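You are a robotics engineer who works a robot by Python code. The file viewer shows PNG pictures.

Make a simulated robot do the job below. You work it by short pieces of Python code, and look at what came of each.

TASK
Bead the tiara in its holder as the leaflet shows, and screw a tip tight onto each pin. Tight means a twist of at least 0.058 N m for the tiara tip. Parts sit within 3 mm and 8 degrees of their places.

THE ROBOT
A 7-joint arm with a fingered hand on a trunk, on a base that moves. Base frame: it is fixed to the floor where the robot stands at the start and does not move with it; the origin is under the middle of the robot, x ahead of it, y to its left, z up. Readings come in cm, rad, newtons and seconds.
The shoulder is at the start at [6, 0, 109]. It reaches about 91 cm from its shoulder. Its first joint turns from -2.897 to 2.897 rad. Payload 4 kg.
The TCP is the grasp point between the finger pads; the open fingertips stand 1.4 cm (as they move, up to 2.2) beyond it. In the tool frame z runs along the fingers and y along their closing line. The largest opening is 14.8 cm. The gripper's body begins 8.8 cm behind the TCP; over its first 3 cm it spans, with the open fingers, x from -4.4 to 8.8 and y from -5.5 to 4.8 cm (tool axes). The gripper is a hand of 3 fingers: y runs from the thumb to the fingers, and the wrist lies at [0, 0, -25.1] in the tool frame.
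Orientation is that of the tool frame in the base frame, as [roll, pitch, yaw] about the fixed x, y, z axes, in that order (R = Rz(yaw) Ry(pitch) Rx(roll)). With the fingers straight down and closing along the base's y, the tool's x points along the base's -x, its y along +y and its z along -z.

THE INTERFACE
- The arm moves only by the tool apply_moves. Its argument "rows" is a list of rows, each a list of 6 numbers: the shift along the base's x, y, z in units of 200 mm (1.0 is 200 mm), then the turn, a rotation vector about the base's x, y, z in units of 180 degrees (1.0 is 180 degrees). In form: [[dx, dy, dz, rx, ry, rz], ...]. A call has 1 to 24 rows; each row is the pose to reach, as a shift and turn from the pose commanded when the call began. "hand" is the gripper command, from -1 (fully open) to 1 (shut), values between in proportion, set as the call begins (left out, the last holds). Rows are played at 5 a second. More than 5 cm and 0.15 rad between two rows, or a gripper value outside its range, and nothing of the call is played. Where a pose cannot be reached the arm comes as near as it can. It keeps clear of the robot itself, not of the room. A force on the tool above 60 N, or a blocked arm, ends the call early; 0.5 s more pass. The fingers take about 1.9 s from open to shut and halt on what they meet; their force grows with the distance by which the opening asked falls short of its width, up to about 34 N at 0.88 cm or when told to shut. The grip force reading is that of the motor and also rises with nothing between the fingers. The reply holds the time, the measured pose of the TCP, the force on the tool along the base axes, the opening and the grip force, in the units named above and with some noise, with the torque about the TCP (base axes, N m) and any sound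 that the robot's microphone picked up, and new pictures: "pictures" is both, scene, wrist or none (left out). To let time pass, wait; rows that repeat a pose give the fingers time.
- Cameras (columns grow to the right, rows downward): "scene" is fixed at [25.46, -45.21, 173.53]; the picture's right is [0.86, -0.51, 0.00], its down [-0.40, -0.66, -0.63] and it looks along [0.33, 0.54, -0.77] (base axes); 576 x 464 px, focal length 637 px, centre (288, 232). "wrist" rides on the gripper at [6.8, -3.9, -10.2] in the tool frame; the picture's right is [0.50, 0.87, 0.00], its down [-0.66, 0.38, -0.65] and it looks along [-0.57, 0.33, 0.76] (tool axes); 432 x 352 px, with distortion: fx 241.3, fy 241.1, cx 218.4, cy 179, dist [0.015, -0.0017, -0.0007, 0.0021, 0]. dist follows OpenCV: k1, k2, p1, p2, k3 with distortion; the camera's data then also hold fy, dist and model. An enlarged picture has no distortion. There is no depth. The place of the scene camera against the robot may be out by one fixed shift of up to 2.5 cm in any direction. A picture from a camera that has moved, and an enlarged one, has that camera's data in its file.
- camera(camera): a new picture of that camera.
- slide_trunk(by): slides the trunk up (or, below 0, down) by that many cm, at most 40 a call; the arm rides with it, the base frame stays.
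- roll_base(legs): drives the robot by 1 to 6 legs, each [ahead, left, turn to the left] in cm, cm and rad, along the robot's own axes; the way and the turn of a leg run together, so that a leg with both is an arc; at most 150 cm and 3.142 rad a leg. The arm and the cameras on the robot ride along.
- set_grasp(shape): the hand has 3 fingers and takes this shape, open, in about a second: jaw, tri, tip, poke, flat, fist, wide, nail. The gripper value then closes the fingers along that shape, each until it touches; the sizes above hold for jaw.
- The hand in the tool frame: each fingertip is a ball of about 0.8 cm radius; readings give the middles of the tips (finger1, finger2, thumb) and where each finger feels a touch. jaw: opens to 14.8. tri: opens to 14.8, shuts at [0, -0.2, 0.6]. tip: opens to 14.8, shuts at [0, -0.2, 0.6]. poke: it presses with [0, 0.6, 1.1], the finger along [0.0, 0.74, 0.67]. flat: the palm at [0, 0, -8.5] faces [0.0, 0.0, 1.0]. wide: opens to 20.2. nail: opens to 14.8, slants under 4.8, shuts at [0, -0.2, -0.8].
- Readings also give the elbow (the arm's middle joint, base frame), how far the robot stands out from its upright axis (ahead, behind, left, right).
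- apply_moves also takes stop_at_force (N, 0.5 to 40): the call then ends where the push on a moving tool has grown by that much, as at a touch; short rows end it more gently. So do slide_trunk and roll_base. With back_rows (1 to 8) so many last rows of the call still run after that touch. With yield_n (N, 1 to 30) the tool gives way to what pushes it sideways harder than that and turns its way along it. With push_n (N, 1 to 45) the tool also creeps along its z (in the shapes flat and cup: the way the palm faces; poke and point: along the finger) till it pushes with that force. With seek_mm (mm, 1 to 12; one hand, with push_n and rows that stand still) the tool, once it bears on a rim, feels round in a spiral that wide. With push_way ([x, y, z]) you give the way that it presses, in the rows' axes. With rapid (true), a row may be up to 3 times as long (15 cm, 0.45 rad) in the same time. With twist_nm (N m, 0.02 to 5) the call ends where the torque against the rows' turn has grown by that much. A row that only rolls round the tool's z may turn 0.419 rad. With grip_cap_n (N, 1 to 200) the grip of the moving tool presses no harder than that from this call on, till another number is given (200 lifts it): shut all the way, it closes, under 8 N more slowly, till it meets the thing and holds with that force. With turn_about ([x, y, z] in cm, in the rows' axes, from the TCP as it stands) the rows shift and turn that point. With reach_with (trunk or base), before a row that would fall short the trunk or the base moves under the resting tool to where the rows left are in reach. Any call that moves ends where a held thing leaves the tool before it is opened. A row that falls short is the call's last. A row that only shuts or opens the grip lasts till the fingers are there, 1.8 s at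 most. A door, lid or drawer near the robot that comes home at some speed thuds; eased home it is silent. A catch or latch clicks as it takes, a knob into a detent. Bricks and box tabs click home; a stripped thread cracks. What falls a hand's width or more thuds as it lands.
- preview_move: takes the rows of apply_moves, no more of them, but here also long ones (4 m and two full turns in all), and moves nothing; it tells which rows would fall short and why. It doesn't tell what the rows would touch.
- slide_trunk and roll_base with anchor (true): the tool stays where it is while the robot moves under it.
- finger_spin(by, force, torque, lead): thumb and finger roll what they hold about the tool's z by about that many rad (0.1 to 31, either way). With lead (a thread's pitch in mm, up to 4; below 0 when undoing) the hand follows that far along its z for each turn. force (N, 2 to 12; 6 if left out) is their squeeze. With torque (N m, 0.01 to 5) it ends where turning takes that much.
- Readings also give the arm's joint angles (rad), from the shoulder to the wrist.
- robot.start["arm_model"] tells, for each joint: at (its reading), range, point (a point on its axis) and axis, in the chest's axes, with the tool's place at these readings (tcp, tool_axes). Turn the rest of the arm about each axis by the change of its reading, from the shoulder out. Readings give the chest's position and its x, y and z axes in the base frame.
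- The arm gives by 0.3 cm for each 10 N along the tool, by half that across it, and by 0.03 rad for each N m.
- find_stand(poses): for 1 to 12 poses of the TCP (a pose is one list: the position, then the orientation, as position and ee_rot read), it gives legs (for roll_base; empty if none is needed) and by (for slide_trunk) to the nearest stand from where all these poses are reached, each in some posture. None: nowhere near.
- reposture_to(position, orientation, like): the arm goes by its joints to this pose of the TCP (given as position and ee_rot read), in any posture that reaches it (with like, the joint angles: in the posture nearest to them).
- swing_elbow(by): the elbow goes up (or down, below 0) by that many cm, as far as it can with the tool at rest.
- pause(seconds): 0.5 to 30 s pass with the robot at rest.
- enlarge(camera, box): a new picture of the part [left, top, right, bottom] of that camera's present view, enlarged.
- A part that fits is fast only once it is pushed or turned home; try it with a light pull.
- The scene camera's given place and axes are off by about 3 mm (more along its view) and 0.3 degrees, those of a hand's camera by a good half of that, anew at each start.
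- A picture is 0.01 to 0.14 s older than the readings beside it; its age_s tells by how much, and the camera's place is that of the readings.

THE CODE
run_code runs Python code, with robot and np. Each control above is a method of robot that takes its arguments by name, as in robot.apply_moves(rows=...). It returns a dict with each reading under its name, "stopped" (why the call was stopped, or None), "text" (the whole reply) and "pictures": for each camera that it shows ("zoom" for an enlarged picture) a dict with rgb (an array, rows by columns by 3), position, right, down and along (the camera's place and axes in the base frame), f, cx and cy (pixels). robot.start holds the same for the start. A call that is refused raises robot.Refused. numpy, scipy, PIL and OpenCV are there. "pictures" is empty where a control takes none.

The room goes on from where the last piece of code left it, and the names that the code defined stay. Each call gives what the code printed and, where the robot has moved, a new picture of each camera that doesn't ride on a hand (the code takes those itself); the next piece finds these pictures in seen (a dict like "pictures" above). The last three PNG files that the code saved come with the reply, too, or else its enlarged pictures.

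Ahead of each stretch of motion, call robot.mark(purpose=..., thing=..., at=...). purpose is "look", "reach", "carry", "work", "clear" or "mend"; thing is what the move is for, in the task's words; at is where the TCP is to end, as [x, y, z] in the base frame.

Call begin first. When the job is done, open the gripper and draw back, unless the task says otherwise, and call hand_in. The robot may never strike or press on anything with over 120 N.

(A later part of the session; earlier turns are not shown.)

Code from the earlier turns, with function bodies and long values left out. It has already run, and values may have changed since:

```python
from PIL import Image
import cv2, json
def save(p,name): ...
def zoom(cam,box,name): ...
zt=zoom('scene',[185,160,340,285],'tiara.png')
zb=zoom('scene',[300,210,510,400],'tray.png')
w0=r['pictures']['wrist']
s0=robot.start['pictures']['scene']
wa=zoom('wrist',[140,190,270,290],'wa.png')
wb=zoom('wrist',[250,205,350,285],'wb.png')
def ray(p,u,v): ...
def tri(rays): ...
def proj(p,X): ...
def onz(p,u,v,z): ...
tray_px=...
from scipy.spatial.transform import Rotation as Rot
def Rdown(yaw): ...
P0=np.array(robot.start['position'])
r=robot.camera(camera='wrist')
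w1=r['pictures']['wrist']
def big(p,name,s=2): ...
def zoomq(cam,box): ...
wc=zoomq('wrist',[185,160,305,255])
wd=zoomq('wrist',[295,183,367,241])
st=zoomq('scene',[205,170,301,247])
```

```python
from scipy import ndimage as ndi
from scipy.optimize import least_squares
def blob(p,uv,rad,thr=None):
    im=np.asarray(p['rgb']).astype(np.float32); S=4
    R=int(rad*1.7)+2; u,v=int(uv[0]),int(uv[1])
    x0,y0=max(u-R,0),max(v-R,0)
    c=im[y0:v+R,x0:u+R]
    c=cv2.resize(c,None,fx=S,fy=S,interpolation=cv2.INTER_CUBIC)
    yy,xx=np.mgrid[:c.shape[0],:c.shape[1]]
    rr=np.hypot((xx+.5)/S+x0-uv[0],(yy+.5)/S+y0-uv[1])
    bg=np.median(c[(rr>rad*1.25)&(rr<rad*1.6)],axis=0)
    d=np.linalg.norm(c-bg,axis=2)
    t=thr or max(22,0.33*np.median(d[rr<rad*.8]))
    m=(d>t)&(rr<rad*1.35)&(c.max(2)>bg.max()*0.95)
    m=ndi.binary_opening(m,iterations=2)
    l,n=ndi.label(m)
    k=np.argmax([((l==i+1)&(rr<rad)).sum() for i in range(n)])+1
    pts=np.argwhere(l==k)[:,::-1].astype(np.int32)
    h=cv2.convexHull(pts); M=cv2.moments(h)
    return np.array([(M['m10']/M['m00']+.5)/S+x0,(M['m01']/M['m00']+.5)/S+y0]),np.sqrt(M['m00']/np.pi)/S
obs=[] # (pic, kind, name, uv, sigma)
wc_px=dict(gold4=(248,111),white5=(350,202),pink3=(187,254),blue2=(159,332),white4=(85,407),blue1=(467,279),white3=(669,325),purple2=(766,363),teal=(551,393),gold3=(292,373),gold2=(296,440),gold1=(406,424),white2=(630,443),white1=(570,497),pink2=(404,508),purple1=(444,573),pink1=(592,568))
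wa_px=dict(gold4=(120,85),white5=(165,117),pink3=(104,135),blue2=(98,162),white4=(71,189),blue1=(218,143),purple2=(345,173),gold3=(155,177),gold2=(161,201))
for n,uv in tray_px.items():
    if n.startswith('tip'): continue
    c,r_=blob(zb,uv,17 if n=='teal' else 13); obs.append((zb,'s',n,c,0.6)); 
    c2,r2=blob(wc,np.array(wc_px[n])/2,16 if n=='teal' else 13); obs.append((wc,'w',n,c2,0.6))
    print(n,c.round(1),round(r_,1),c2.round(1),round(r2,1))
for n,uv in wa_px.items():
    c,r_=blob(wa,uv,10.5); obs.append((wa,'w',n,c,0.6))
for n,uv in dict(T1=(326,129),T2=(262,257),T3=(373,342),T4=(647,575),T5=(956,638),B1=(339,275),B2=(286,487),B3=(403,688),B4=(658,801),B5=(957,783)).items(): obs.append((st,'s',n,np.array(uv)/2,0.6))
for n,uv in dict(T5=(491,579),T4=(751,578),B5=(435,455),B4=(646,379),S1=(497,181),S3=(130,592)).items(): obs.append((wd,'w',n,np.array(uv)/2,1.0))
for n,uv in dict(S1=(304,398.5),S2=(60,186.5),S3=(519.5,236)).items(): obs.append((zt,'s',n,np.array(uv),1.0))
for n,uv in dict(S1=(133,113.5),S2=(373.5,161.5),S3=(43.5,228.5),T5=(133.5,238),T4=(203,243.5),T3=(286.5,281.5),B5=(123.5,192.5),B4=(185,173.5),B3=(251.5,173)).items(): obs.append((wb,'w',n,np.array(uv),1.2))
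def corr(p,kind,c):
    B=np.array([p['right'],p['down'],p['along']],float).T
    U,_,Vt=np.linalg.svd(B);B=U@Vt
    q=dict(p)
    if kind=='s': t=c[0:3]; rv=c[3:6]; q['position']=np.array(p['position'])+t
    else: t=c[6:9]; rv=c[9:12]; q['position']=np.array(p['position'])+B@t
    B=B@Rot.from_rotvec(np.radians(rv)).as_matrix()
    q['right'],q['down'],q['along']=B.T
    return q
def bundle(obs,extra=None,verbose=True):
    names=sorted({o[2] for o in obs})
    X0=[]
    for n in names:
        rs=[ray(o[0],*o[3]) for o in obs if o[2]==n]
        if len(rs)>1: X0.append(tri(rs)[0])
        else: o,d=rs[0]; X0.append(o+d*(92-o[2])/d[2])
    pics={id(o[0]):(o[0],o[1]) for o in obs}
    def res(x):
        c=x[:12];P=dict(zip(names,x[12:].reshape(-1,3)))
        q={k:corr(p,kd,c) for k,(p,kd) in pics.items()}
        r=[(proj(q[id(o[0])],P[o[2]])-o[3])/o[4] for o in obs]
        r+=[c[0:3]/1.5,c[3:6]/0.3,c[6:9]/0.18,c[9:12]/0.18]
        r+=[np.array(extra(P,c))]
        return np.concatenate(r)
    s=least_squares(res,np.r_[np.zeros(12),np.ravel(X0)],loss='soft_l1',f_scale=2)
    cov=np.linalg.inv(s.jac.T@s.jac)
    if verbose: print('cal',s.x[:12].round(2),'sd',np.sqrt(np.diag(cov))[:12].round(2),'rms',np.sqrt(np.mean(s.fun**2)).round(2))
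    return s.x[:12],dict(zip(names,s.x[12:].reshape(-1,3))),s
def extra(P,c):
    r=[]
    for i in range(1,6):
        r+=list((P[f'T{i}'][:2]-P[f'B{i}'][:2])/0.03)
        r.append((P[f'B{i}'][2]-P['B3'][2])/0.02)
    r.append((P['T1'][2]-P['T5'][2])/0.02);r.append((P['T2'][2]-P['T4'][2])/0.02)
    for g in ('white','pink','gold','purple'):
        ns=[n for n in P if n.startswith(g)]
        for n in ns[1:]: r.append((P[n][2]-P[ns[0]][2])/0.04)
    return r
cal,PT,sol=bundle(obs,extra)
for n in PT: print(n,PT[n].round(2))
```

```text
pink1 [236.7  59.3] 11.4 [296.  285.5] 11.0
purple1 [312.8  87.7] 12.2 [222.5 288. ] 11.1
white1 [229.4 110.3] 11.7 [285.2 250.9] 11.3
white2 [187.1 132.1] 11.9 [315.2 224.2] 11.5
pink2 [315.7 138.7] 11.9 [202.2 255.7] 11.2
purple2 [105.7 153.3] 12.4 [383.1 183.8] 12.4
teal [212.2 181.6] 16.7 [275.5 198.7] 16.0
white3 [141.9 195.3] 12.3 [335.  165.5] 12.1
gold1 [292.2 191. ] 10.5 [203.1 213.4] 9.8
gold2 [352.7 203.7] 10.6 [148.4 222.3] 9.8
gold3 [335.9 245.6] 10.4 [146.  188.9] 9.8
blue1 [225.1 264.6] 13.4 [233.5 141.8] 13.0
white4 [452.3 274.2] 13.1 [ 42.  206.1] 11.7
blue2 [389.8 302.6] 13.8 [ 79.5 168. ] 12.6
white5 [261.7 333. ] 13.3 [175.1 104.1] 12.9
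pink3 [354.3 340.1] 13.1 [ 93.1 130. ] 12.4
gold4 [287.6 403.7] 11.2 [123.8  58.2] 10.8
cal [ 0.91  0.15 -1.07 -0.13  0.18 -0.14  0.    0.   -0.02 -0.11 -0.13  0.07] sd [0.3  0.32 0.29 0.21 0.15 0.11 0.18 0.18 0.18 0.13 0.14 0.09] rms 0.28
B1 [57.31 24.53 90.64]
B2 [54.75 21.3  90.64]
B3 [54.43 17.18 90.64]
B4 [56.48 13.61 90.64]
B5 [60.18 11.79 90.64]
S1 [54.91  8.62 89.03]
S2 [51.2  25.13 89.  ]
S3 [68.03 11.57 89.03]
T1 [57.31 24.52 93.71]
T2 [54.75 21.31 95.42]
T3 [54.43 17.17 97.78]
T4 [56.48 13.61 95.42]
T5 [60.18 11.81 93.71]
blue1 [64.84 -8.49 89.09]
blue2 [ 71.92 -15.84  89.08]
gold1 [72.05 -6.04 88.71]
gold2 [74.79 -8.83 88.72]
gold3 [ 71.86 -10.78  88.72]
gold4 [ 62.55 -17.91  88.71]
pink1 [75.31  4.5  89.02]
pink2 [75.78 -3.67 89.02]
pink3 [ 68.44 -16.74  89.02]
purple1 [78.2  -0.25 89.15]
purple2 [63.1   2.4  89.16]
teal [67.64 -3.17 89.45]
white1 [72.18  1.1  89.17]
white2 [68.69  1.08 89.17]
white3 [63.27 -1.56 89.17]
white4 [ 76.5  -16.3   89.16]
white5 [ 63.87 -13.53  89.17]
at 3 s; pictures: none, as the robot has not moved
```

```python
last=r=robot.pause(seconds=0.5) if False else None
S={'p':np.array([40.71,-30.82,117.97]),'R':Rot.from_euler('xyz',[-3.141,0,3.141])}
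log=[]
def upd(r):
    S['p']=np.array(r['position'],float);S['R']=Rot.from_euler('xyz',r['ee_rot']);S['r']=r;log.append({k:v for k,v in r.items() if k!='pictures'});return r
def brief(r):
    print('t',r['time'],'p',r['position'],'rot',r['ee_rot'],'F',r['force'],'M',r['moment'],'open',r['opening'],'gf',r['grasp_force'],'stop',r['stopped'])
    ex=[l for l in r['text'].split('\n') if not l.split(':')[0] in('time','position','ee_rot','force','moment','opening','grasp_force','shape','joint angles','elbow','trunk travel left (down, up)','robot x, y, heading','stands out','chest position','chest axes')]
    print('   ',' | '.join(ex))
def hand_for(op): return float(np.clip(1-2*op/14.8,-1,1))
def path_rows(way,yaw=None,vmax=4.0,rmax=0.13,blend=3.0,Rt=None,nmin=3,rot_span=(0,1)):
    """smooth path through waypoints (corners rounded), eased speed; returns rows"""
    P=[S['p']]+[np.array(w,float) for w in way]
    pts=[P[0]]
    for i in range(1,len(P)-1):
        a,b,c=P[i-1],P[i],P[i+1]
        la,lc=np.linalg.norm(b-a),np.linalg.norm(c-b)
        da=min(blend,la*(0.5 if i>1 else 0.7));dc=min(blend,lc*(0.5 if i<len(P)-2 else 0.7))
        s=b+(a-b)*da/max(la,1e-9);e_=b+(c-b)*dc/max(lc,1e-9)
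        for t in np.linspace(0,1,15): pts.append((1-t)**2*s+2*t*(1-t)*b+t*t*e_)
    pts.append(P[-1]);pts=np.array(pts)
    L=np.r_[0,np.cumsum(np.linalg.norm(np.diff(pts,axis=0),axis=1)+1e-9)]
    if Rt is None: Rt=Rdown(np.radians(yaw)) if yaw is not None else S['R']
    rv=(Rt*S['R'].inv()).as_rotvec()
    for n in range(nmin,25):
        t=np.arange(0,n+1)/n
        s=0.5-0.5*np.cos(np.pi*t); s=0.75*s+0.25*t
        X=np.stack([np.interp(s*L[-1],L,pts[:,k]) for k in range(3)],1)
        q=np.clip((s-rot_span[0])/(rot_span[1]-rot_span[0]),0,1)
        if np.linalg.norm(np.diff(X,axis=0),axis=1).max()<=vmax and np.diff(q).max()*np.linalg.norm(rv)<=rmax: break
    return [list((X[i]-S['p'])/20)+list(rv*q[i]/np.pi) for i in range(1,n+1)]
def go(way,yaw=None,op=None,hand=None,show=True,vmax=4.0,blend=3.0,nmin=3,rot_span=(0,1),Rt=None,**kw):
    rows=path_rows(way,yaw,vmax=vmax,blend=blend,nmin=nmin,rot_span=rot_span,Rt=Rt)
    if op is not None: hand=hand_for(op)
    if hand is not None: kw['hand']=hand
    r=upd(robot.apply_moves(rows=[[float(x) for x in w] for w in rows],**kw))
    if show: brief(r)
    return r
tgt=[68.44,-16.74,94.5]
rows=path_rows([[68.44,-16.74,99],tgt],-87)
print(len(rows),robot.preview_move(rows=[[float(x) for x in w] for w in rows])['text'])
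robot.mark(purpose='reach',thing='pink bead',at=tgt)
r=go([[68.44,-16.74,99],tgt],-87,op=2.9,pictures='wrist')
print(r['joint angles'],r['elbow'])
w2=r['pictures']['wrist'];big(w2,'w2.png')
```

```text
17 every row is in reach
fingertips at the last pose, as now bent (base frame): [[72.1, -9.3, 93.9], [72.8, -23.5, 94.0], [60.2, -17.1, 93.9]]
t 6.6 p [68.3, -16.59, 94.5] rot [-3.14, 0.004, 1.628] F [-0.6, 0.9, -0.4] M [-0.01, 0.01, 0.01] open 2.89 gf 0.3 stop None
    fingertips: [[1.91, 1.12, 0.58], [-1.93, 0.95, 0.63], [-0.02, -2.24, 0.62]] | joints allow a turn about the tool's z of: [2.967, -3.491]
[-2.208, -0.745, -2.192, 1.676, -0.677, 1.086, 0.168] [38.94, -21.01, 132.41]
at 7 s; pictures: scene, w2.png
```

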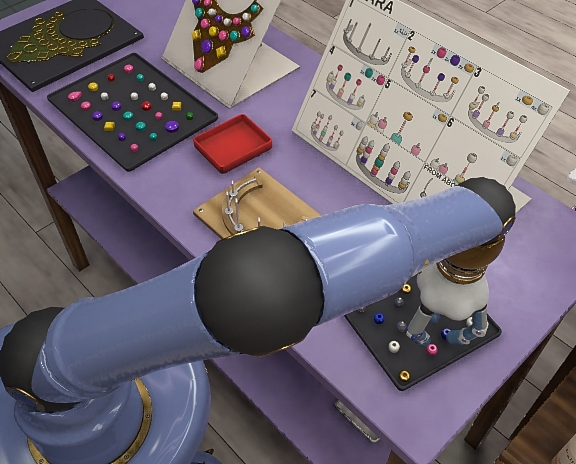

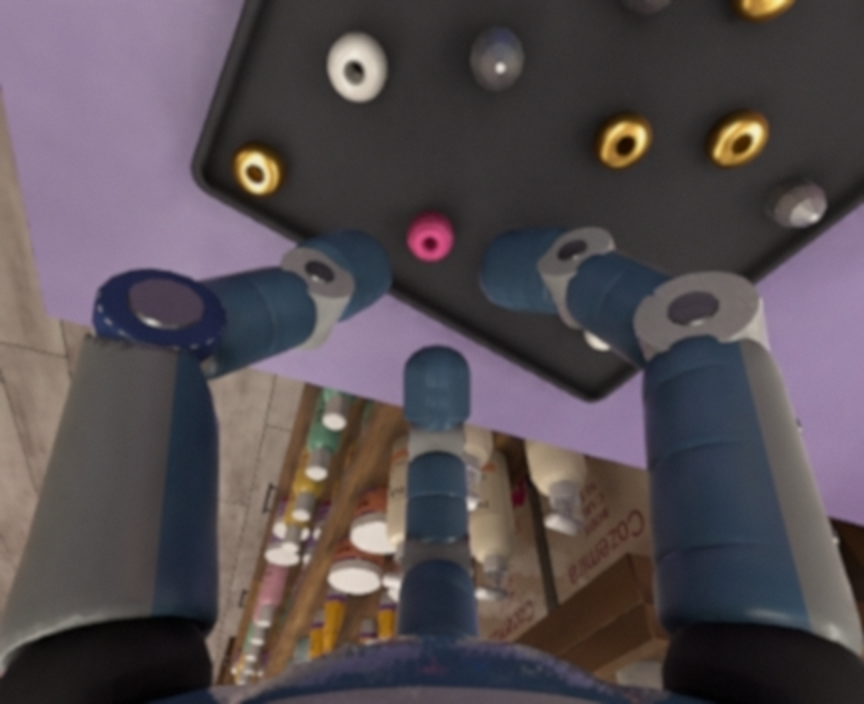

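```python
we=zoomq('wrist',[105,5,265,135]); big(we,'we.png')
wf=zoomq('wrist',[275,5,425,127]); big(wf,'wf.png')
sh=zoomq('scene',[385,295,505,392]); big(sh,'sh.png')
r2=S['r']
```

```text
at 7 s; pictures: we.png, wf.png, sh.png
```

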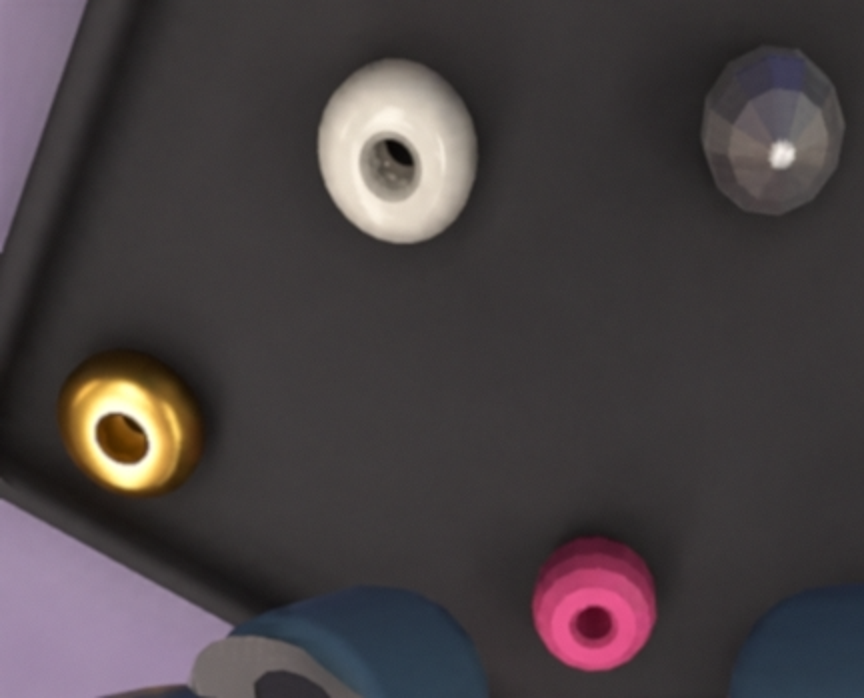

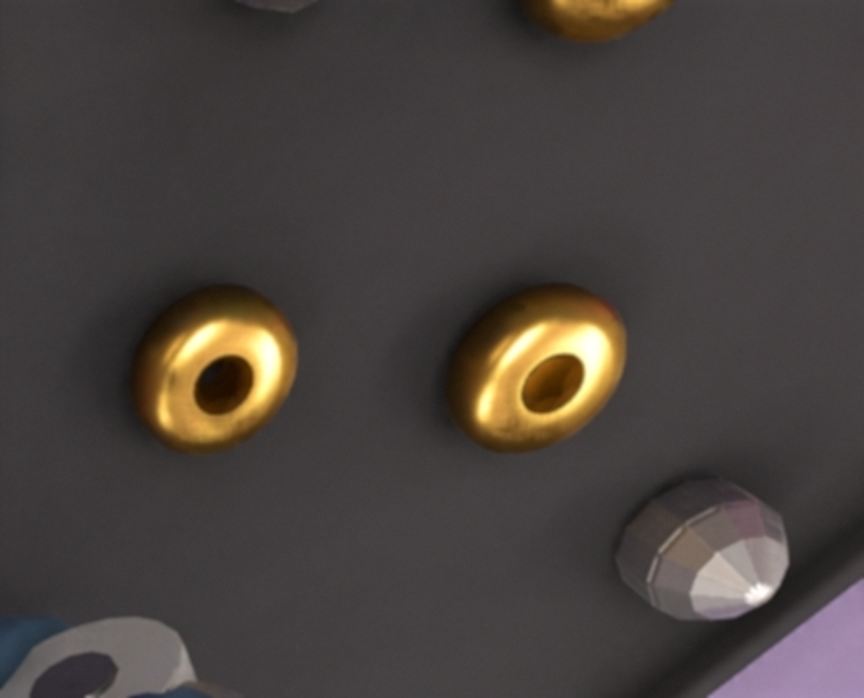

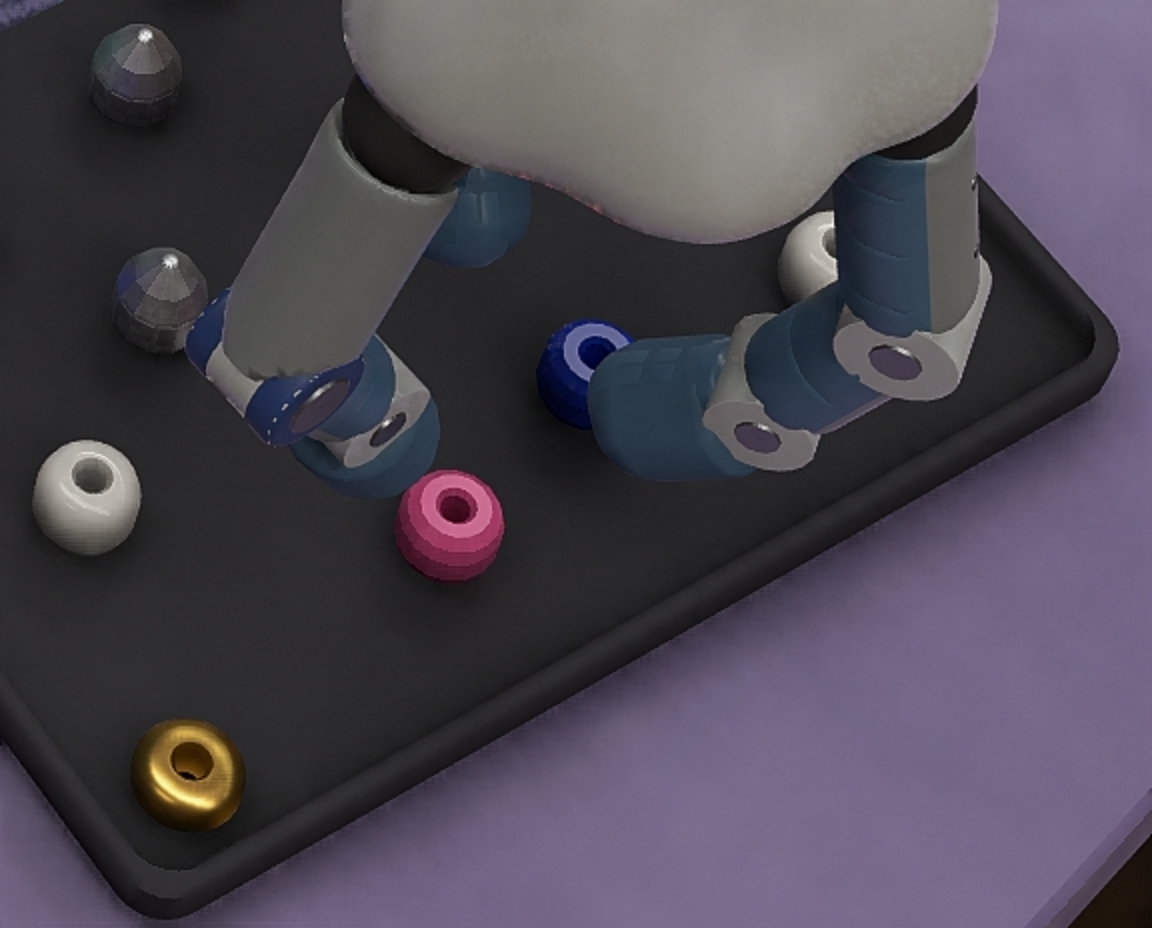

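```python
big(zb,'zb2.png')
print(sh['f'],we['f'],we['position'])
```

```text
3049.1 652.6 [ 64.04  -9.99 104.74]
at 7 s; pictures: zb2.png
```

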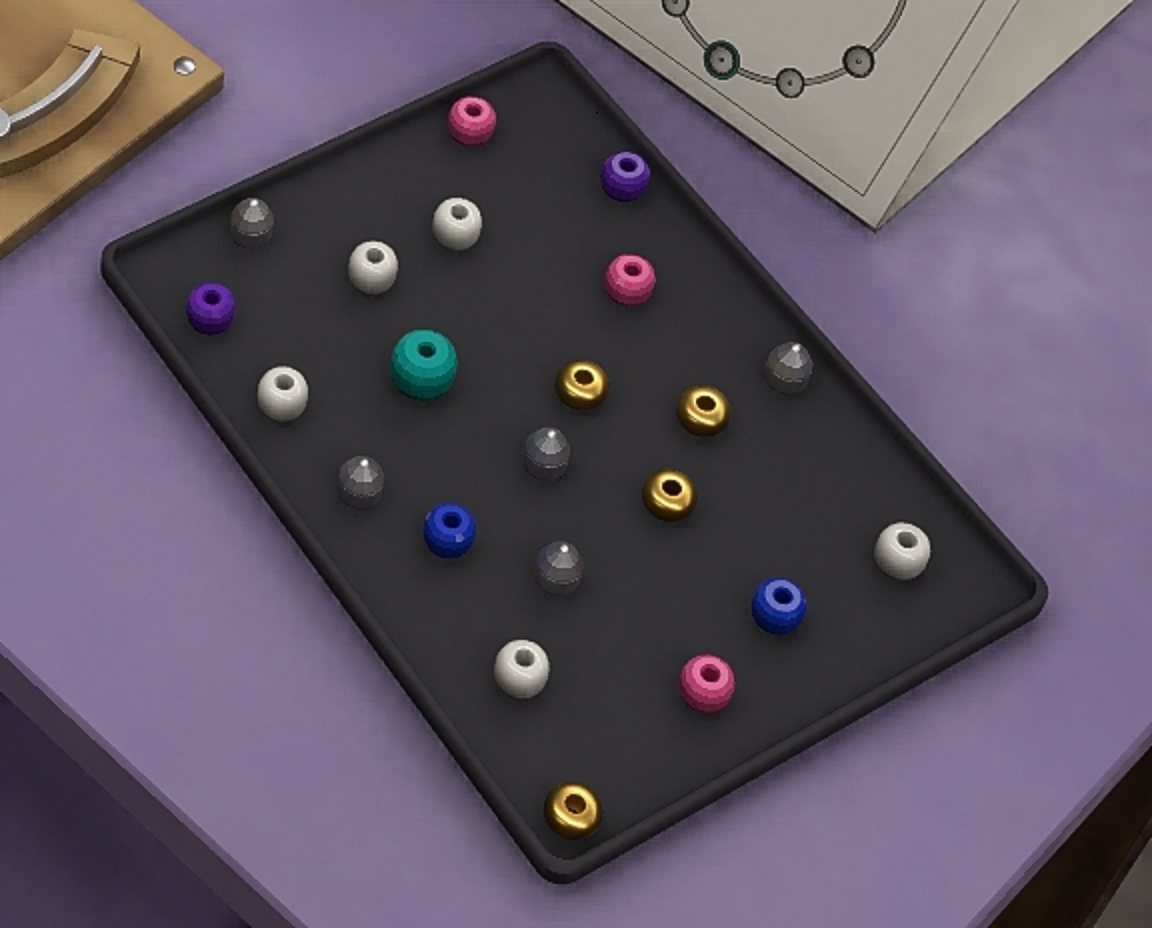

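```python
obs=[o for o in obs if o[2][0] in 'TBS']
def add(p,kind,d,sig,s=2):
    for n,uv in d.items(): obs.append((p,kind,n,np.array(uv,float)/s,sig))
add(zb,'s',dict(pink1=(474,110),purple1=(627,165),white1=(459,211),white2=(375,255),pink2=(633,269),purple2=(212,297),teal=(427,350),white3=(285,381),gold1=(584,377),gold2=(706,403),gold3=(672,487),blue1=(452,520),white4=(907,540),blue2=(783,596),white5=(524,657),pink3=(710,673),gold4=(575,804),tip1=(254,202),tip2=(796,347),tip3=(551,433),tip4=(364,461),tip5=(564,548)),0.5)
add(wc,'w',dict(gold4=(248,120),white5=(351,216),pink3=(186,267),blue2=(159,344),white4=(85,420),blue1=(469,292),white3=(673,339),purple2=(769,376),teal=(553,411),gold3=(292,381),gold2=(297,449),gold1=(407,432),white2=(633,456),white1=(572,510),pink2=(405,520),purple1=(446,584),pink1=(595,579),tip5=(359,314),tip4=(570,310),tip3=(413,391),tip2=(245,518),tip1=(762,461)),0.6)
add(we,'w',dict(white5=(390,167),gold4=(122,438),pink3=(594,623),tip5=(782,155)),0.8)
add(wf,'w',dict(gold3=(224,385),gold2=(553,383),tip2=(757,594)),0.8)
add(sh,'s',dict(white5=(92,475),gold4=(192,761),pink3=(456,509),blue2=(598,352),tip5=(170,261),tip3=(145,35)),0.6)
def bundle(obs,extra,verbose=True,tool_obs=()):
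    names=sorted({o[2] for o in obs})
    X0=[]
    for n in names:
        rs=[ray(o[0],*o[3]) for o in obs if o[2]==n]
        if n in PT: X0.append(PT[n])
        elif len(rs)>1: X0.append(tri(rs)[0])
        else: o,d=rs[0]; X0.append(o+d*(92-o[2])/d[2])
    pics={id(o[0]):(o[0],o[1]) for o in list(obs)+list(tool_obs)}
    key=lambda p:tuple(np.round(np.array(p['position'])/0.5).astype(int))
    stations=[]
    def sidx(p):
        for i,s in enumerate(stations):
            if np.linalg.norm(s-p['position'])<0.15: return i
        stations.append(np.array(p['position']));return len(stations)-1
    si={k:sidx(p) for k,(p,kd) in pics.items() if kd=='w'}
    ns=len(stations); sg=np.array([[0.15,0.15,0.04,.06,.06,.1] if s[0]<20 else [0.03,0.03,0.03,.05,.05,.05] for s in stations])
    def res(x):
        c=x[:12];N=x[12:12+6*ns].reshape(-1,6);P=dict(zip(names,x[12+6*ns:].reshape(-1,3)))
        q={}
        for k,(p,kd) in pics.items():
            q[k]=corr(p,kd,c)
            if kd=='w':
                n=N[si[k]];Rn=Rot.from_rotvec(np.radians(n[3:])).as_matrix()
                q[k]['position']=q[k]['position']+n[:3]
                for a in('right','down','along'): q[k][a]=Rn@q[k][a]
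        r=[(proj(q[id(o[0])],P[o[2]])-o[3])/o[4] for o in obs]
        r+=[(proj(q[id(o[0])],o[2])-o[3])/o[4] for o in tool_obs]
        r+=[c[0:3]/1.5,c[3:6]/0.3,c[6:9]/0.18,c[9:12]/0.18,(N/sg).ravel()]
        r+=[np.array(extra(P,c))]
        return np.concatenate(r)
    s=least_squares(res,np.r_[cal,np.zeros(6*ns),np.ravel(X0)],loss='soft_l1',f_scale=2)
    cov=np.linalg.inv(s.jac.T@s.jac); sd=np.sqrt(np.diag(cov))
    if verbose: print('cal',s.x[:12].round(2),'\nsd',sd[:12].round(2),'rms',np.sqrt(np.mean(s.fun**2)).round(2),'\nstations',s.x[12:12+6*ns].reshape(-1,6).round(2).tolist())
    s.sd=dict(zip(names,sd[12+6*ns:].reshape(-1,3)))
    return s.x[:12],dict(zip(names,s.x[12+6*ns:].reshape(-1,3))),s
def extra(P,c):
    r=[]
    for i in range(1,6):
        r+=list((P[f'T{i}'][:2]-P[f'B{i}'][:2])/0.03)
        r.append((P[f'B{i}'][2]-P['B3'][2])/0.02)
    r.append((P['T1'][2]-P['T5'][2])/0.02);r.append((P['T2'][2]-P['T4'][2])/0.02)
    r.append((P['S1'][2]-P['S2'][2])/0.02);r.append((P['S1'][2]-P['S3'][2])/0.02)
    for g in ('white','pink','gold','purple','tip'):
        ns=[n for n in P if n.startswith(g)]
        for n in ns[1:]: r.append((P[n][2]-P[ns[0]][2])/0.02)
    return r
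cal,PT,sol=bundle(obs,extra)
for n in PT: print(n,PT[n].round(2),sol.sd[n].round(2))
```

```text
cal [ 0.81  0.06 -1.1  -0.11  0.09 -0.1   0.04 -0.07 -0.08 -0.12 -0.02  0.02] 
sd [0.29 0.27 0.32 0.18 0.15 0.15 0.11 0.15 0.16 0.09 0.12 0.14] rms 0.31 
stations [[-0.0, -0.0, -0.0, 0.0, 0.01, -0.02], [0.03, -0.01, 0.0, 0.0, -0.01, -0.01], [0.0, 0.0, 0.0, -0.0, -0.0, 0.02]]
B1 [57.03 24.42 90.81] [0.17 0.29 0.23]
B2 [54.48 21.19 90.81] [0.16 0.28 0.23]
B3 [54.16 17.07 90.81] [0.15 0.25 0.23]
B4 [56.21 13.51 90.81] [0.15 0.24 0.23]
B5 [59.89 11.69 90.81] [0.14 0.23 0.23]
S1 [54.64  8.53 89.21] [0.14 0.22 0.24]
S2 [50.92 24.99 89.21] [0.18 0.31 0.25]
S3 [67.71 11.48 89.21] [0.17 0.24 0.24]
T1 [57.03 24.41 93.87] [0.17 0.29 0.23]
T2 [54.48 21.19 95.57] [0.17 0.28 0.23]
T3 [54.17 17.06 97.93] [0.16 0.25 0.22]
T4 [56.21 13.5  95.57] [0.15 0.24 0.22]
T5 [59.89 11.7  93.87] [0.15 0.23 0.23]
blue1 [64.68 -8.4  89.47] [0.13 0.16 0.26]
blue2 [ 71.82 -15.73  89.39] [0.12 0.12 0.25]
gold1 [71.7  -6.07 89.13] [0.11 0.14 0.2 ]
gold2 [74.44 -8.88 89.13] [0.11 0.13 0.21]
gold3 [ 71.5  -10.83  89.12] [0.1  0.12 0.21]
gold4 [ 62.22 -17.94  89.13] [0.07 0.09 0.2 ]
pink1 [75.06  4.56 89.46] [0.14 0.19 0.21]
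pink2 [75.55 -3.63 89.46] [0.12 0.15 0.21]
pink3 [ 68.15 -16.74  89.46] [0.08 0.1  0.2 ]
purple1 [ 7.808e+01 -8.000e-02  8.947e+01] [0.16 0.18 0.24]
purple2 [62.97  2.54 89.48] [0.13 0.19 0.24]
teal [67.49 -3.1  90.07] [0.14 0.18 0.26]
tip1 [66.08  4.79 89.99] [0.13 0.18 0.21]
tip2 [77.78 -9.07 89.99] [0.12 0.13 0.21]
tip3 [69.02 -7.65 89.99] [0.1  0.13 0.21]
tip4 [63.35 -5.49 89.99] [0.1  0.14 0.21]
tip5 [ 66.81 -11.21  89.99] [0.09 0.12 0.21]
white1 [71.93  1.16 89.63] [0.13 0.17 0.21]
white2 [68.45  1.12 89.63] [0.12 0.17 0.21]
white3 [63.07 -1.51 89.63] [0.11 0.16 0.21]
white4 [ 76.24 -16.25  89.63] [0.11 0.11 0.21]
white5 [ 63.62 -13.5   89.64] [0.08 0.11 0.2 ]
at 7 s; pictures: none, as the robot has not moved
```

```python
def C(p): return corr(p,'s' if abs(p['position'][2]-173.53)<0.1 else 'w',cal)
def to_tool(X,r=None):
    r=r or S['r'];return Rot.from_euler('xyz',r['ee_rot']).inv().apply(np.array(X)-r['position'])
def from_tool(x,r=None):
    r=r or S['r'];return Rot.from_euler('xyz',r['ee_rot']).apply(x)+r['position']
def side(p,uv,az,off):
    o,d=ray(C(p),*uv);o=to_tool(o);d=S['R'].inv().apply(d)
    rad=np.array([np.cos(az),np.sin(az),0]);n=np.array([-np.sin(az),np.cos(az),0])
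    sgn=np.sign(o@n);t=(sgn*off-o@n)/(d@n);X=o+t*d
    return np.round([X@rad,X[2]],2)
for off in (0.9,1.1):
  print(off)
  print('f1',side(w2,(286,124.5),np.radians(30),off),side(w2,(346,154.5),np.radians(30),off))
  print('th',side(w2,(159.5,136),np.radians(-90),off),side(w2,(83,151),np.radians(-90),off))
  print('f2 scene',side(sh,(378.5,218.5),np.radians(150),off),side(sh,(447.5,181.5),np.radians(150),off))
  print('th scene',side(sh,(194,214),np.radians(-90),off),side(sh,(160,201.5),np.radians(-90),off))
print('rim corner',tri([ray(C(sh),84,441),ray(C(w2),101,87)]))
for zz in (88.7,):
    cs=[onz(C(zb),u/2,v/2,zz) for u,v in [(562,868),(1040,590),(547,50),(110,258)]]
    print(np.round(cs,2))
print(w2['position'],we['position'],wf['position'])
```

```text
0.9
f1 [ 4.   -0.67] [ 5.29 -3.88]
th [ 3.42 -1.12] [ 5.5 -3.8]
f2 scene [ 3.63 -0.95] [ 4.93 -3.98]
th scene [ 3.83 -2.08] [ 5.62 -4.5 ]
1.1
f1 [ 4.   -0.99] [ 5.25 -4.09]
th [ 3.44 -1.43] [ 5.45 -4.02]
f2 scene [ 3.62 -1.26] [ 4.91 -4.27]
th scene [ 4.15 -2.67] [ 5.91 -5.07]
rim corner (array([ 60.78424612, -19.15121522,  88.77490341]), [np.float64(0.10158760212634814), np.float64(0.1015876021263238)])
[[ 60.83 -19.23  88.7 ]
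 [ 79.14 -19.41  88.7 ]
 [ 79.35   5.89  88.7 ]
 [ 61.26   6.07  88.7 ]]
[ 64.04  -9.99 104.74] [ 64.04  -9.99 104.74] [ 64.04  -9.99 104.74]
at 7 s; pictures: none, as the robot has not moved
```

```python
FLOOR=88.15
RAD=dict(pink=0.78,purp=0.78,whit=0.8,gold=0.8,teal=1.03,blue=0.78,tip1=.7,tip2=.7,tip3=.7,tip4=.7,tip5=.7)
ontray=[n for n in PT if n[0] not in 'TBS']
RIM=dict(x0=60.9,x1=79.25,y0=-19.3,y1=6.0,z=88.5,r=0.25)
def finger_pts(tcp,yaw,op,R=None):
    rb=op/2+0.8; R=R or Rdown(np.radians(yaw))
    key=np.array([[rb,0.6,0.82],[rb+1.45,-1.1,1.05],[4.3+0.42*rb,-4.0,1.2],[3.6,-8.7,1.2]])
    t=np.linspace(0,3,31);k=np.stack([np.interp(t,range(4),key[:,j]) for j in range(3)],1)
    out=[]
    for az in np.radians([30,150,270]):
        out.append(np.c_[R.apply(np.c_[k[:,0]*np.cos(az),k[:,0]*np.sin(az),k[:,1]])+tcp,k[:,2]])
    return np.vstack(out)
def seg_d(F,xy,z0,z1,r):
    dz=np.maximum(0,np.maximum(z0-F[:,2],F[:,2]-z1))
    return (np.hypot(np.hypot(F[:,0]-xy[0],F[:,1]-xy[1]),dz)-r-F[:,3]).min()
def tray_clear(n,tcp,yaw,op,present=None):
    F=finger_pts(np.array(tcp),yaw,op); cb=9
    for m in (present or ontray):
        if m==n: continue
        r=RAD[m[:4]];zt=max(PT[m][2]-r*0.8,FLOOR+0.4)
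        cb=min(cb,seg_d(F,PT[m][:2],FLOOR,zt,r))
    dd=np.stack([abs(F[:,0]-RIM['x0']),abs(F[:,0]-RIM['x1']),abs(F[:,1]-RIM['y0']),abs(F[:,1]-RIM['y1'])]).min(0)
    cr=(np.hypot(dd,np.maximum(0,F[:,2]-RIM['z']))-RIM['r']-F[:,3]).min()
    return cb,cr
for n in ontray:
    if n.startswith('blue'): continue
    op=2*RAD[n[:4]]+0.7
    tcp=[*PT[n][:2],FLOOR+1.5]
    ys=np.arange(-150,-29,10)
    print(n.ljust(8),' '.join('%5.1f/%4.1f'%tray_clear(n,tcp,y,op) for y in ys))
print(ys)
```

```text
gold1     -0.0/ 3.4   0.4/ 3.4   0.3/ 3.6   0.3/ 3.8   0.4/ 4.1   0.4/ 4.5   0.0/ 5.0  -0.4/ 4.5  -0.8/ 4.1  -1.0/ 3.8  -0.8/ 3.6  -0.5/ 3.4  -0.0/ 3.4
gold2     -0.8/ 1.3  -0.6/ 1.3  -0.2/ 1.4   0.3/ 1.6   0.6/ 1.8   0.8/ 2.1   0.6/ 2.5   0.2/ 2.1  -0.0/ 1.8  -0.2/ 1.6  -0.4/ 1.4  -0.8/ 1.3  -0.8/ 1.3
gold3     -0.3/ 3.6  -0.4/ 3.6  -0.2/ 3.8  -0.2/ 4.0  -0.1/ 4.2   0.0/ 4.4   0.1/ 4.6   0.1/ 4.7   0.4/ 4.3   0.7/ 4.0   0.5/ 3.8   0.0/ 3.6  -0.3/ 3.6
gold4      1.6/-0.4   1.4/-0.5   1.5/-0.5   1.6/-0.4   1.2/-0.3   0.8/-0.3   0.4/-0.4   0.3/-0.5   0.3/-0.5   0.6/-0.4   1.0/-0.5   1.4/-0.5   1.6/-0.4
pink1      0.4/-0.5   0.8/-0.5   1.2/-0.5   1.6/-0.3   1.5/-0.5   1.2/-0.5   1.1/-0.5   1.1/-0.4   0.9/-0.4   0.6/-0.3   0.3/-0.4   0.3/-0.4   0.4/-0.5
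pink2      1.1/ 0.5   1.2/ 0.6   1.1/ 0.7   0.7/ 0.8   0.4/ 1.0   0.2/ 1.2   0.2/ 1.6   0.4/ 1.2   0.7/ 1.0   0.6/ 0.8   0.6/ 0.7   0.8/ 0.6   1.1/ 0.5
pink3      0.1/-0.0  -0.1/-0.1  -0.1/-0.2   0.1/-0.2   0.4/-0.2   0.8/-0.1   1.1/-0.0   1.5/ 0.1   1.5/ 0.3   1.1/ 0.6   0.8/ 0.3   0.4/ 0.1   0.1/-0.0
purple1    0.3/-0.1   0.5/-0.2   0.8/-0.2   1.2/-0.3   1.6/-0.4   1.5/-0.5   1.7/-0.5   1.5/-0.5   1.1/-0.4   0.7/-0.3   0.4/-0.2   0.2/-0.2   0.3/-0.1
purple2    0.7/ 0.2   0.2/-0.1  -0.2/-0.3  -0.4/-0.4  -0.4/-0.5  -0.2/-0.5   0.2/-0.5   0.6/-0.5   1.1/-0.5   1.3/-0.4   1.1/-0.3   1.1/-0.1   0.7/ 0.2
teal       1.0/ 4.0   1.0/ 3.5   0.6/ 3.1   0.3/ 2.8   0.1/ 2.6   0.0/ 2.5   0.2/ 2.4  -0.0/ 2.5  -0.1/ 2.6   0.0/ 2.8   0.1/ 3.1   0.5/ 3.5   1.0/ 4.0
tip1       0.4/-0.4   0.8/-0.5   1.1/-0.5   1.0/-0.5   0.6/-0.5   0.3/-0.5   0.2/-0.4   0.2/-0.3   0.1/-0.2  -0.0/-0.2  -0.1/-0.2   0.1/-0.3   0.4/-0.4
tip2       1.2/-0.4   0.9/-0.4   0.6/-0.5   0.3/-0.5  -0.0/-0.5  -0.2/-0.5  -0.2/-0.3  -0.1/-0.5   0.2/-0.5   0.5/-0.5   0.8/-0.5   1.1/-0.4   1.2/-0.4
tip3      -0.2/ 5.6  -0.1/ 5.1  -0.3/ 4.7  -0.4/ 4.4  -0.3/ 4.1  -0.1/ 4.0   0.2/ 4.0   0.3/ 4.0   0.4/ 4.1   0.4/ 4.4   0.1/ 4.7  -0.1/ 5.1  -0.2/ 5.6
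tip4       0.5/ 0.5   0.4/ 0.3   0.1/ 0.1  -0.0/-0.1  -0.3/-0.2  -0.5/-0.2  -0.5/-0.3  -0.3/-0.2  -0.0/-0.2  -0.1/-0.1  -0.1/ 0.1   0.1/ 0.3   0.5/ 0.5
tip5      -0.2/ 3.5  -0.3/ 3.1  -0.1/ 2.8   0.1/ 2.5   0.2/ 2.3  -0.1/ 2.2  -0.2/ 2.1  -0.0/ 2.2   0.1/ 2.3  -0.1/ 2.5  -0.1/ 2.8  -0.0/ 3.1  -0.2/ 3.5
white1     1.3/ 1.6   1.1/ 1.9   0.7/ 2.2   0.3/ 2.5  -0.1/ 2.2  -0.4/ 1.9  -0.5/ 1.6  -0.4/ 1.5  -0.1/ 1.4   0.2/ 1.3   0.6/ 1.4   1.0/ 1.5   1.3/ 1.6
white2    -0.5/ 1.7  -0.4/ 1.9  -0.3/ 2.2  -0.2/ 2.6   0.2/ 2.2   0.6/ 1.9   1.1/ 1.7   1.1/ 1.5   0.7/ 1.4   0.3/ 1.4  -0.1/ 1.4  -0.4/ 1.5  -0.5/ 1.7
white3     0.3/ 0.2   0.3/-0.0  -0.1/-0.2  -0.4/-0.3  -0.3/-0.4  -0.1/-0.5   0.3/-0.5   0.4/-0.5   0.1/-0.4  -0.0/-0.3  -0.1/-0.2   0.0/-0.0   0.3/ 0.2
white4     2.0/ 0.1   1.6/ 0.1   1.2/ 0.1   0.8/ 0.1   0.5/ 0.1   0.3/ 0.2   0.4/ 0.3   0.6/ 0.5   0.9/ 0.5   1.3/ 0.3   1.7/ 0.2   2.1/ 0.1   2.0/ 0.1
white5     0.7/ 0.7   0.3/ 0.4  -0.1/ 0.2  -0.4/ 0.1  -0.4/-0.1  -0.2/-0.1   0.2/-0.1   0.7/-0.1   0.8/-0.1   0.9/ 0.1   1.2/ 0.2   1.0/ 0.4   0.7/ 0.7
[-150 -140 -130 -120 -110 -100  -90  -80  -70  -60  -50  -40  -30]
at 7 s; pictures: none, as the robot has not moved
```

```python
b=PT['pink3']
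robot.mark(purpose='reach',thing='pink bead',at=[b[0],b[1],89.6])
r=go([[b[0],b[1],91.5],[b[0],b[1],90.15]],-65,op=2.4,vmax=1.5,pictures='wrist')
w3=r['pictures']['wrist']; r3=r
wg=zoomq('wrist',[160,90,280,187]); big(wg,'wg.png')
sg=zoomq('scene',[385,310,481,387]); big(sg,'sg.png')
```

```text
t 7.8 p [68.11, -16.76, 90.01] rot [3.141, -0.007, 2.006] F [0.0, 0.5, -0.3] M [-0.04, 0.02, -0.03] open 2.33 gf 0.1 stop None
    fingertips: [[1.72, 1.04, 0.6], [-1.75, 1.08, 0.61], [-0.06, -1.97, 0.6]] | joints allow a turn about the tool's z of: [3.316, -3.142]
at 8 s; pictures: scene, wg.png, sg.png
```

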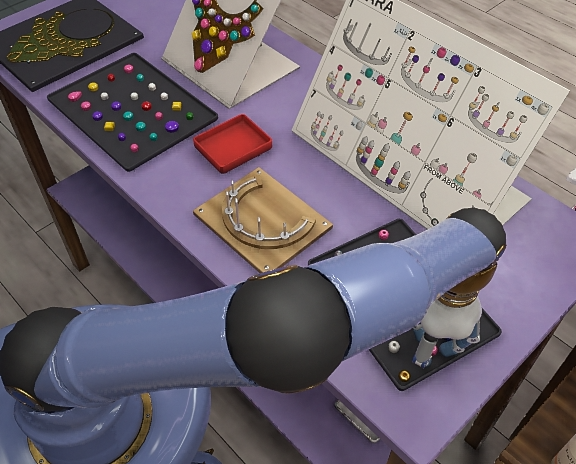

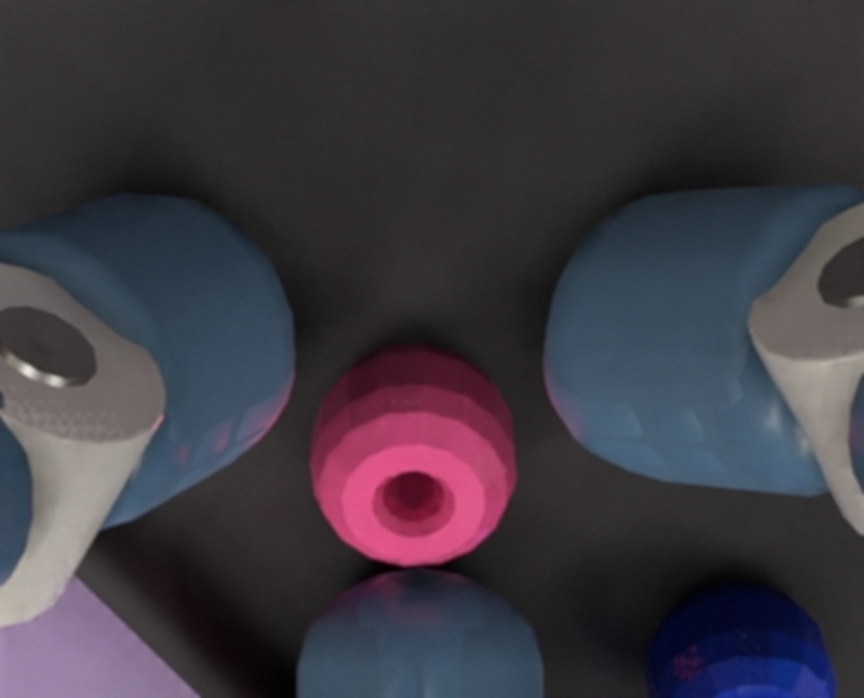

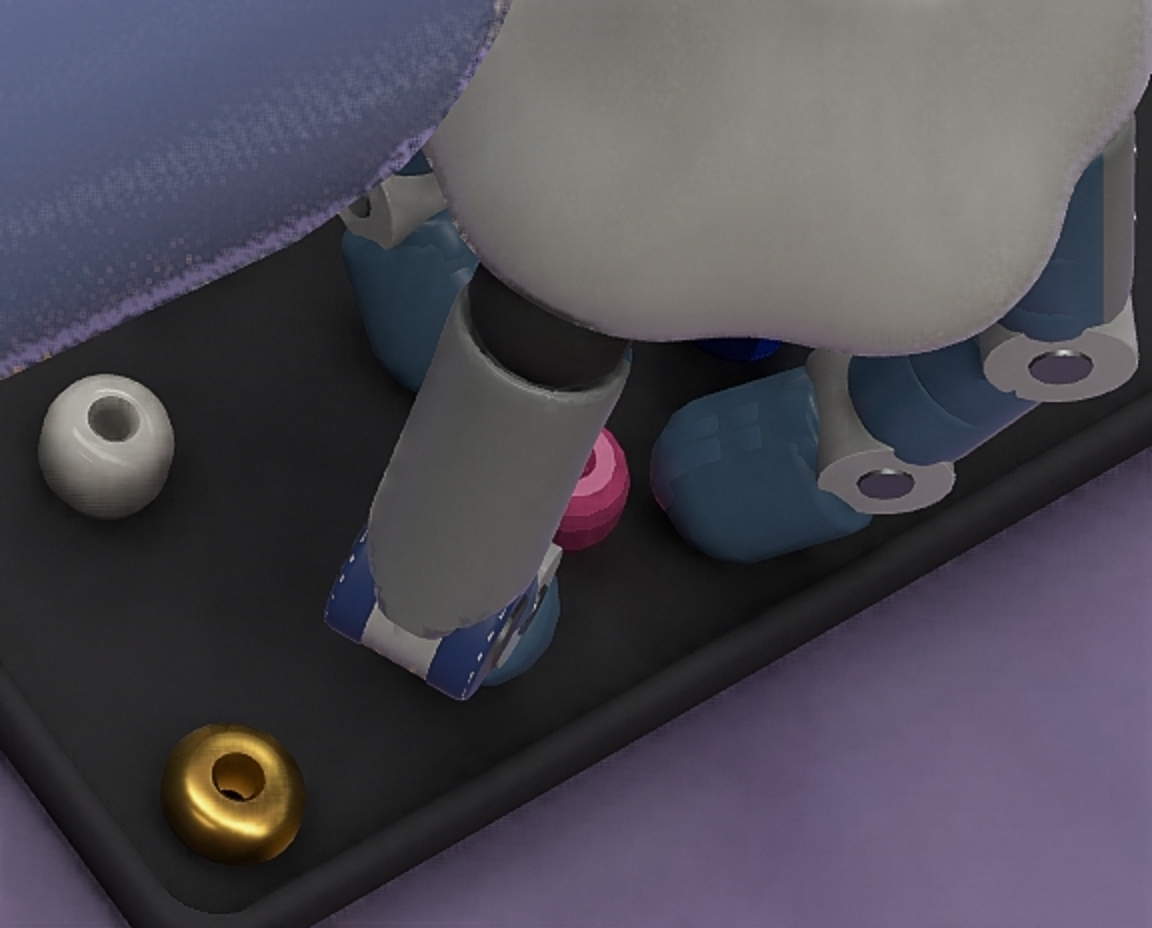

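```python
rows=[[0,0,-0.1*k/20,0,0,0] for k in range(1,9)]
r=upd(robot.apply_moves(rows=rows,stop_at_force=2.0));brief(r)
wh=zoomq('wrist',[160,90,280,187]); big(wh,'wh.png'); r4=r
```

```text
t 9.3 p [68.22, -16.79, 89.84] rot [3.141, -0.005, 2.002] F [-0.1, -0.2, 0.9] M [0.02, 0.0, 0.01] open 2.37 gf 0.1 stop stopped in row 5: the force on the tool changed by as much as was asked; the commanded pose now lies on the row's line, as far along as the tool got
    fingertips: [[1.72, 1.04, 0.6], [-1.75, 1.08, 0.61], [-0.06, -1.97, 0.6]] | touch: [-, -, [-0.24, -2.19, 1.59]] | joints allow a turn about the tool's z of: [3.316, -3.142] | stopped in row 5: the force on the tool changed by as much as was asked; the commanded pose now lies on the row's line, as far along as the tool got
at 9 s; pictures: scene, wh.png
```

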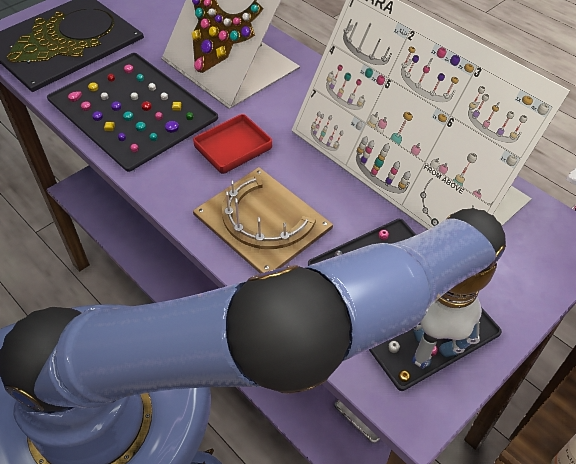

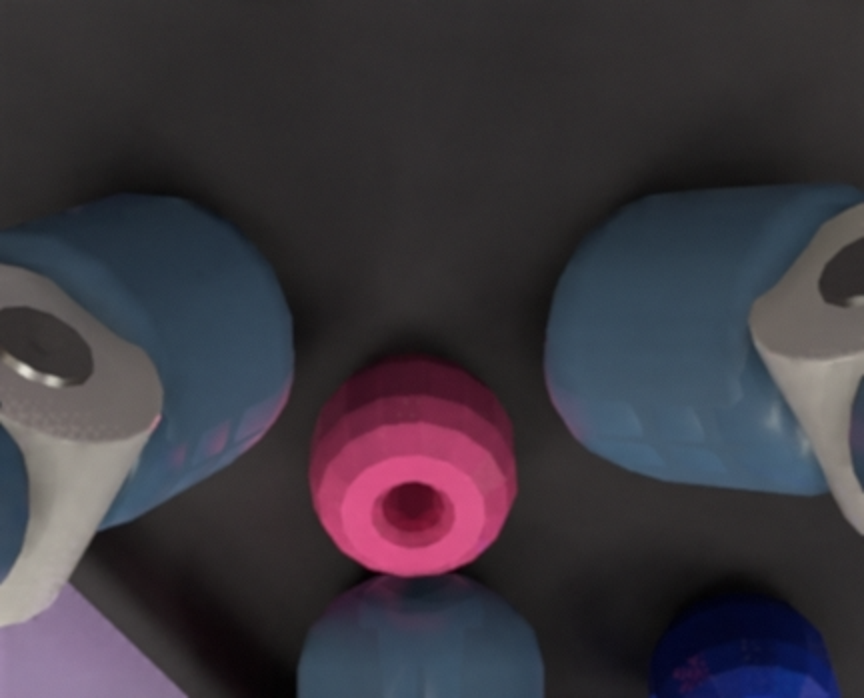

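```python
r=upd(robot.apply_moves(rows=[[0,0,0.06/20,0,0,0]]*2,hand=1.0,grip_cap_n=8));brief(r)
wi=zoomq('wrist',[160,90,280,187]); big(wi,'wi.png'); r5=r
```

```text
t 10.2 p [68.32, -16.85, 90.0] rot [3.141, -0.005, 2.002] F [-0.7, -0.3, -0.6] M [-0.01, -0.04, 0.01] open 1.16 gf 7.9 stop None
    fingertips: [[1.2, 0.67, 0.65], [-1.32, 0.7, 0.61], [-0.01, -1.34, 0.6]] | touch: [[0.7, 0.43, 0.67], [-0.64, 0.43, 0.69], [0.03, -0.65, 0.72]] | joints allow a turn about the tool's z of: [3.316, -3.142]
at 10 s; pictures: scene, wi.png
```

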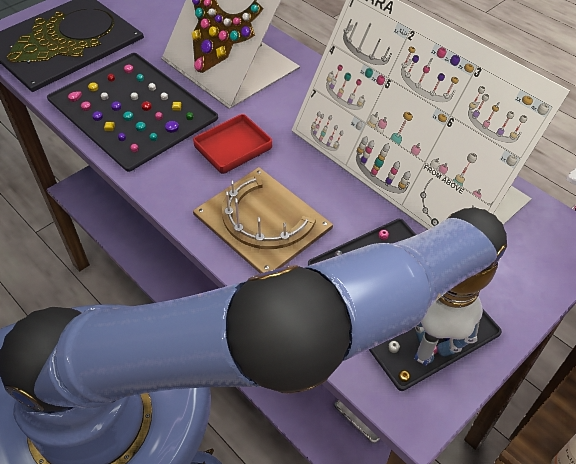

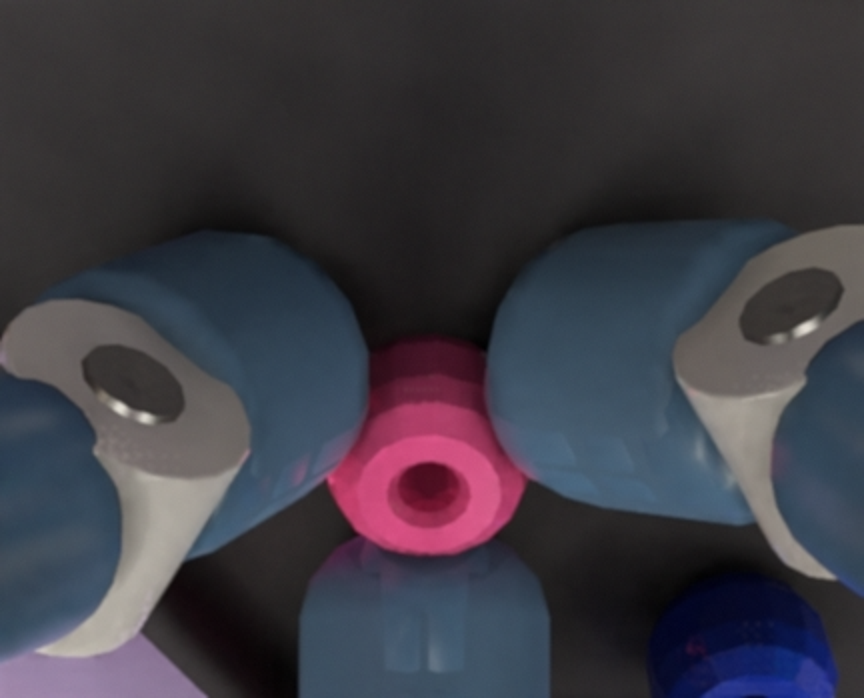

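```python
def axis_hit(p,uv,r=None):
    r=r or S['r']
    o,d=ray(C(p),*uv);o=to_tool(o,r);d=Rot.from_euler('xyz',r['ee_rot']).inv().apply(d)
    t=-(o[:2]@d[:2])/(d[:2]@d[:2]);return o+t*d
print('bead top in tool',axis_hit(wi,(214.5,247)).round(2))
T=PT['T3']; tgt=[T[0],T[1],101.0]
robot.mark(purpose='carry',thing='pink bead',at=tgt)
p=S['p']
r=go([[p[0],p[1],100],[T[0]+1.5,T[1]-4,102.5],tgt],-5,blend=7,rot_span=(0.08,1),pictures='wrist')
print(r['joint angles'],r['elbow'])
w6=r['pictures']['wrist'];big(w6,'w6.png'); r6=r
wj=zoomq('wrist',[160,90,280,187]); big(wj,'wj.png')
sj=zoomq('scene',[190,150,286,227]); big(sj,'sj.png')
```

```text
bead top in tool [0.09 0.16 0.9 ]
t 13.9 p [54.2, 17.17, 101.01] rot [3.138, 0.0, 3.052] F [0.2, 0.9, 0.6] M [0.03, 0.0, -0.01] open 1.28 gf 8.1 stop None
    fingertips: [[1.09, 0.59, 0.49], [-1.18, 0.66, 0.5], [0.01, -1.26, 0.41]] | touch: [[0.71, 0.41, 0.74], [-0.75, 0.4, 0.67], [-0.06, -0.78, 0.74]] | joints allow a turn about the tool's z of: [3.665, -3.142]
[-2.571, -0.595, -1.688, 2.007, -0.654, 1.147, -0.318] [40.15, -10.19, 136.55]
at 14 s; pictures: scene, w6.png, wj.png, sj.png
```

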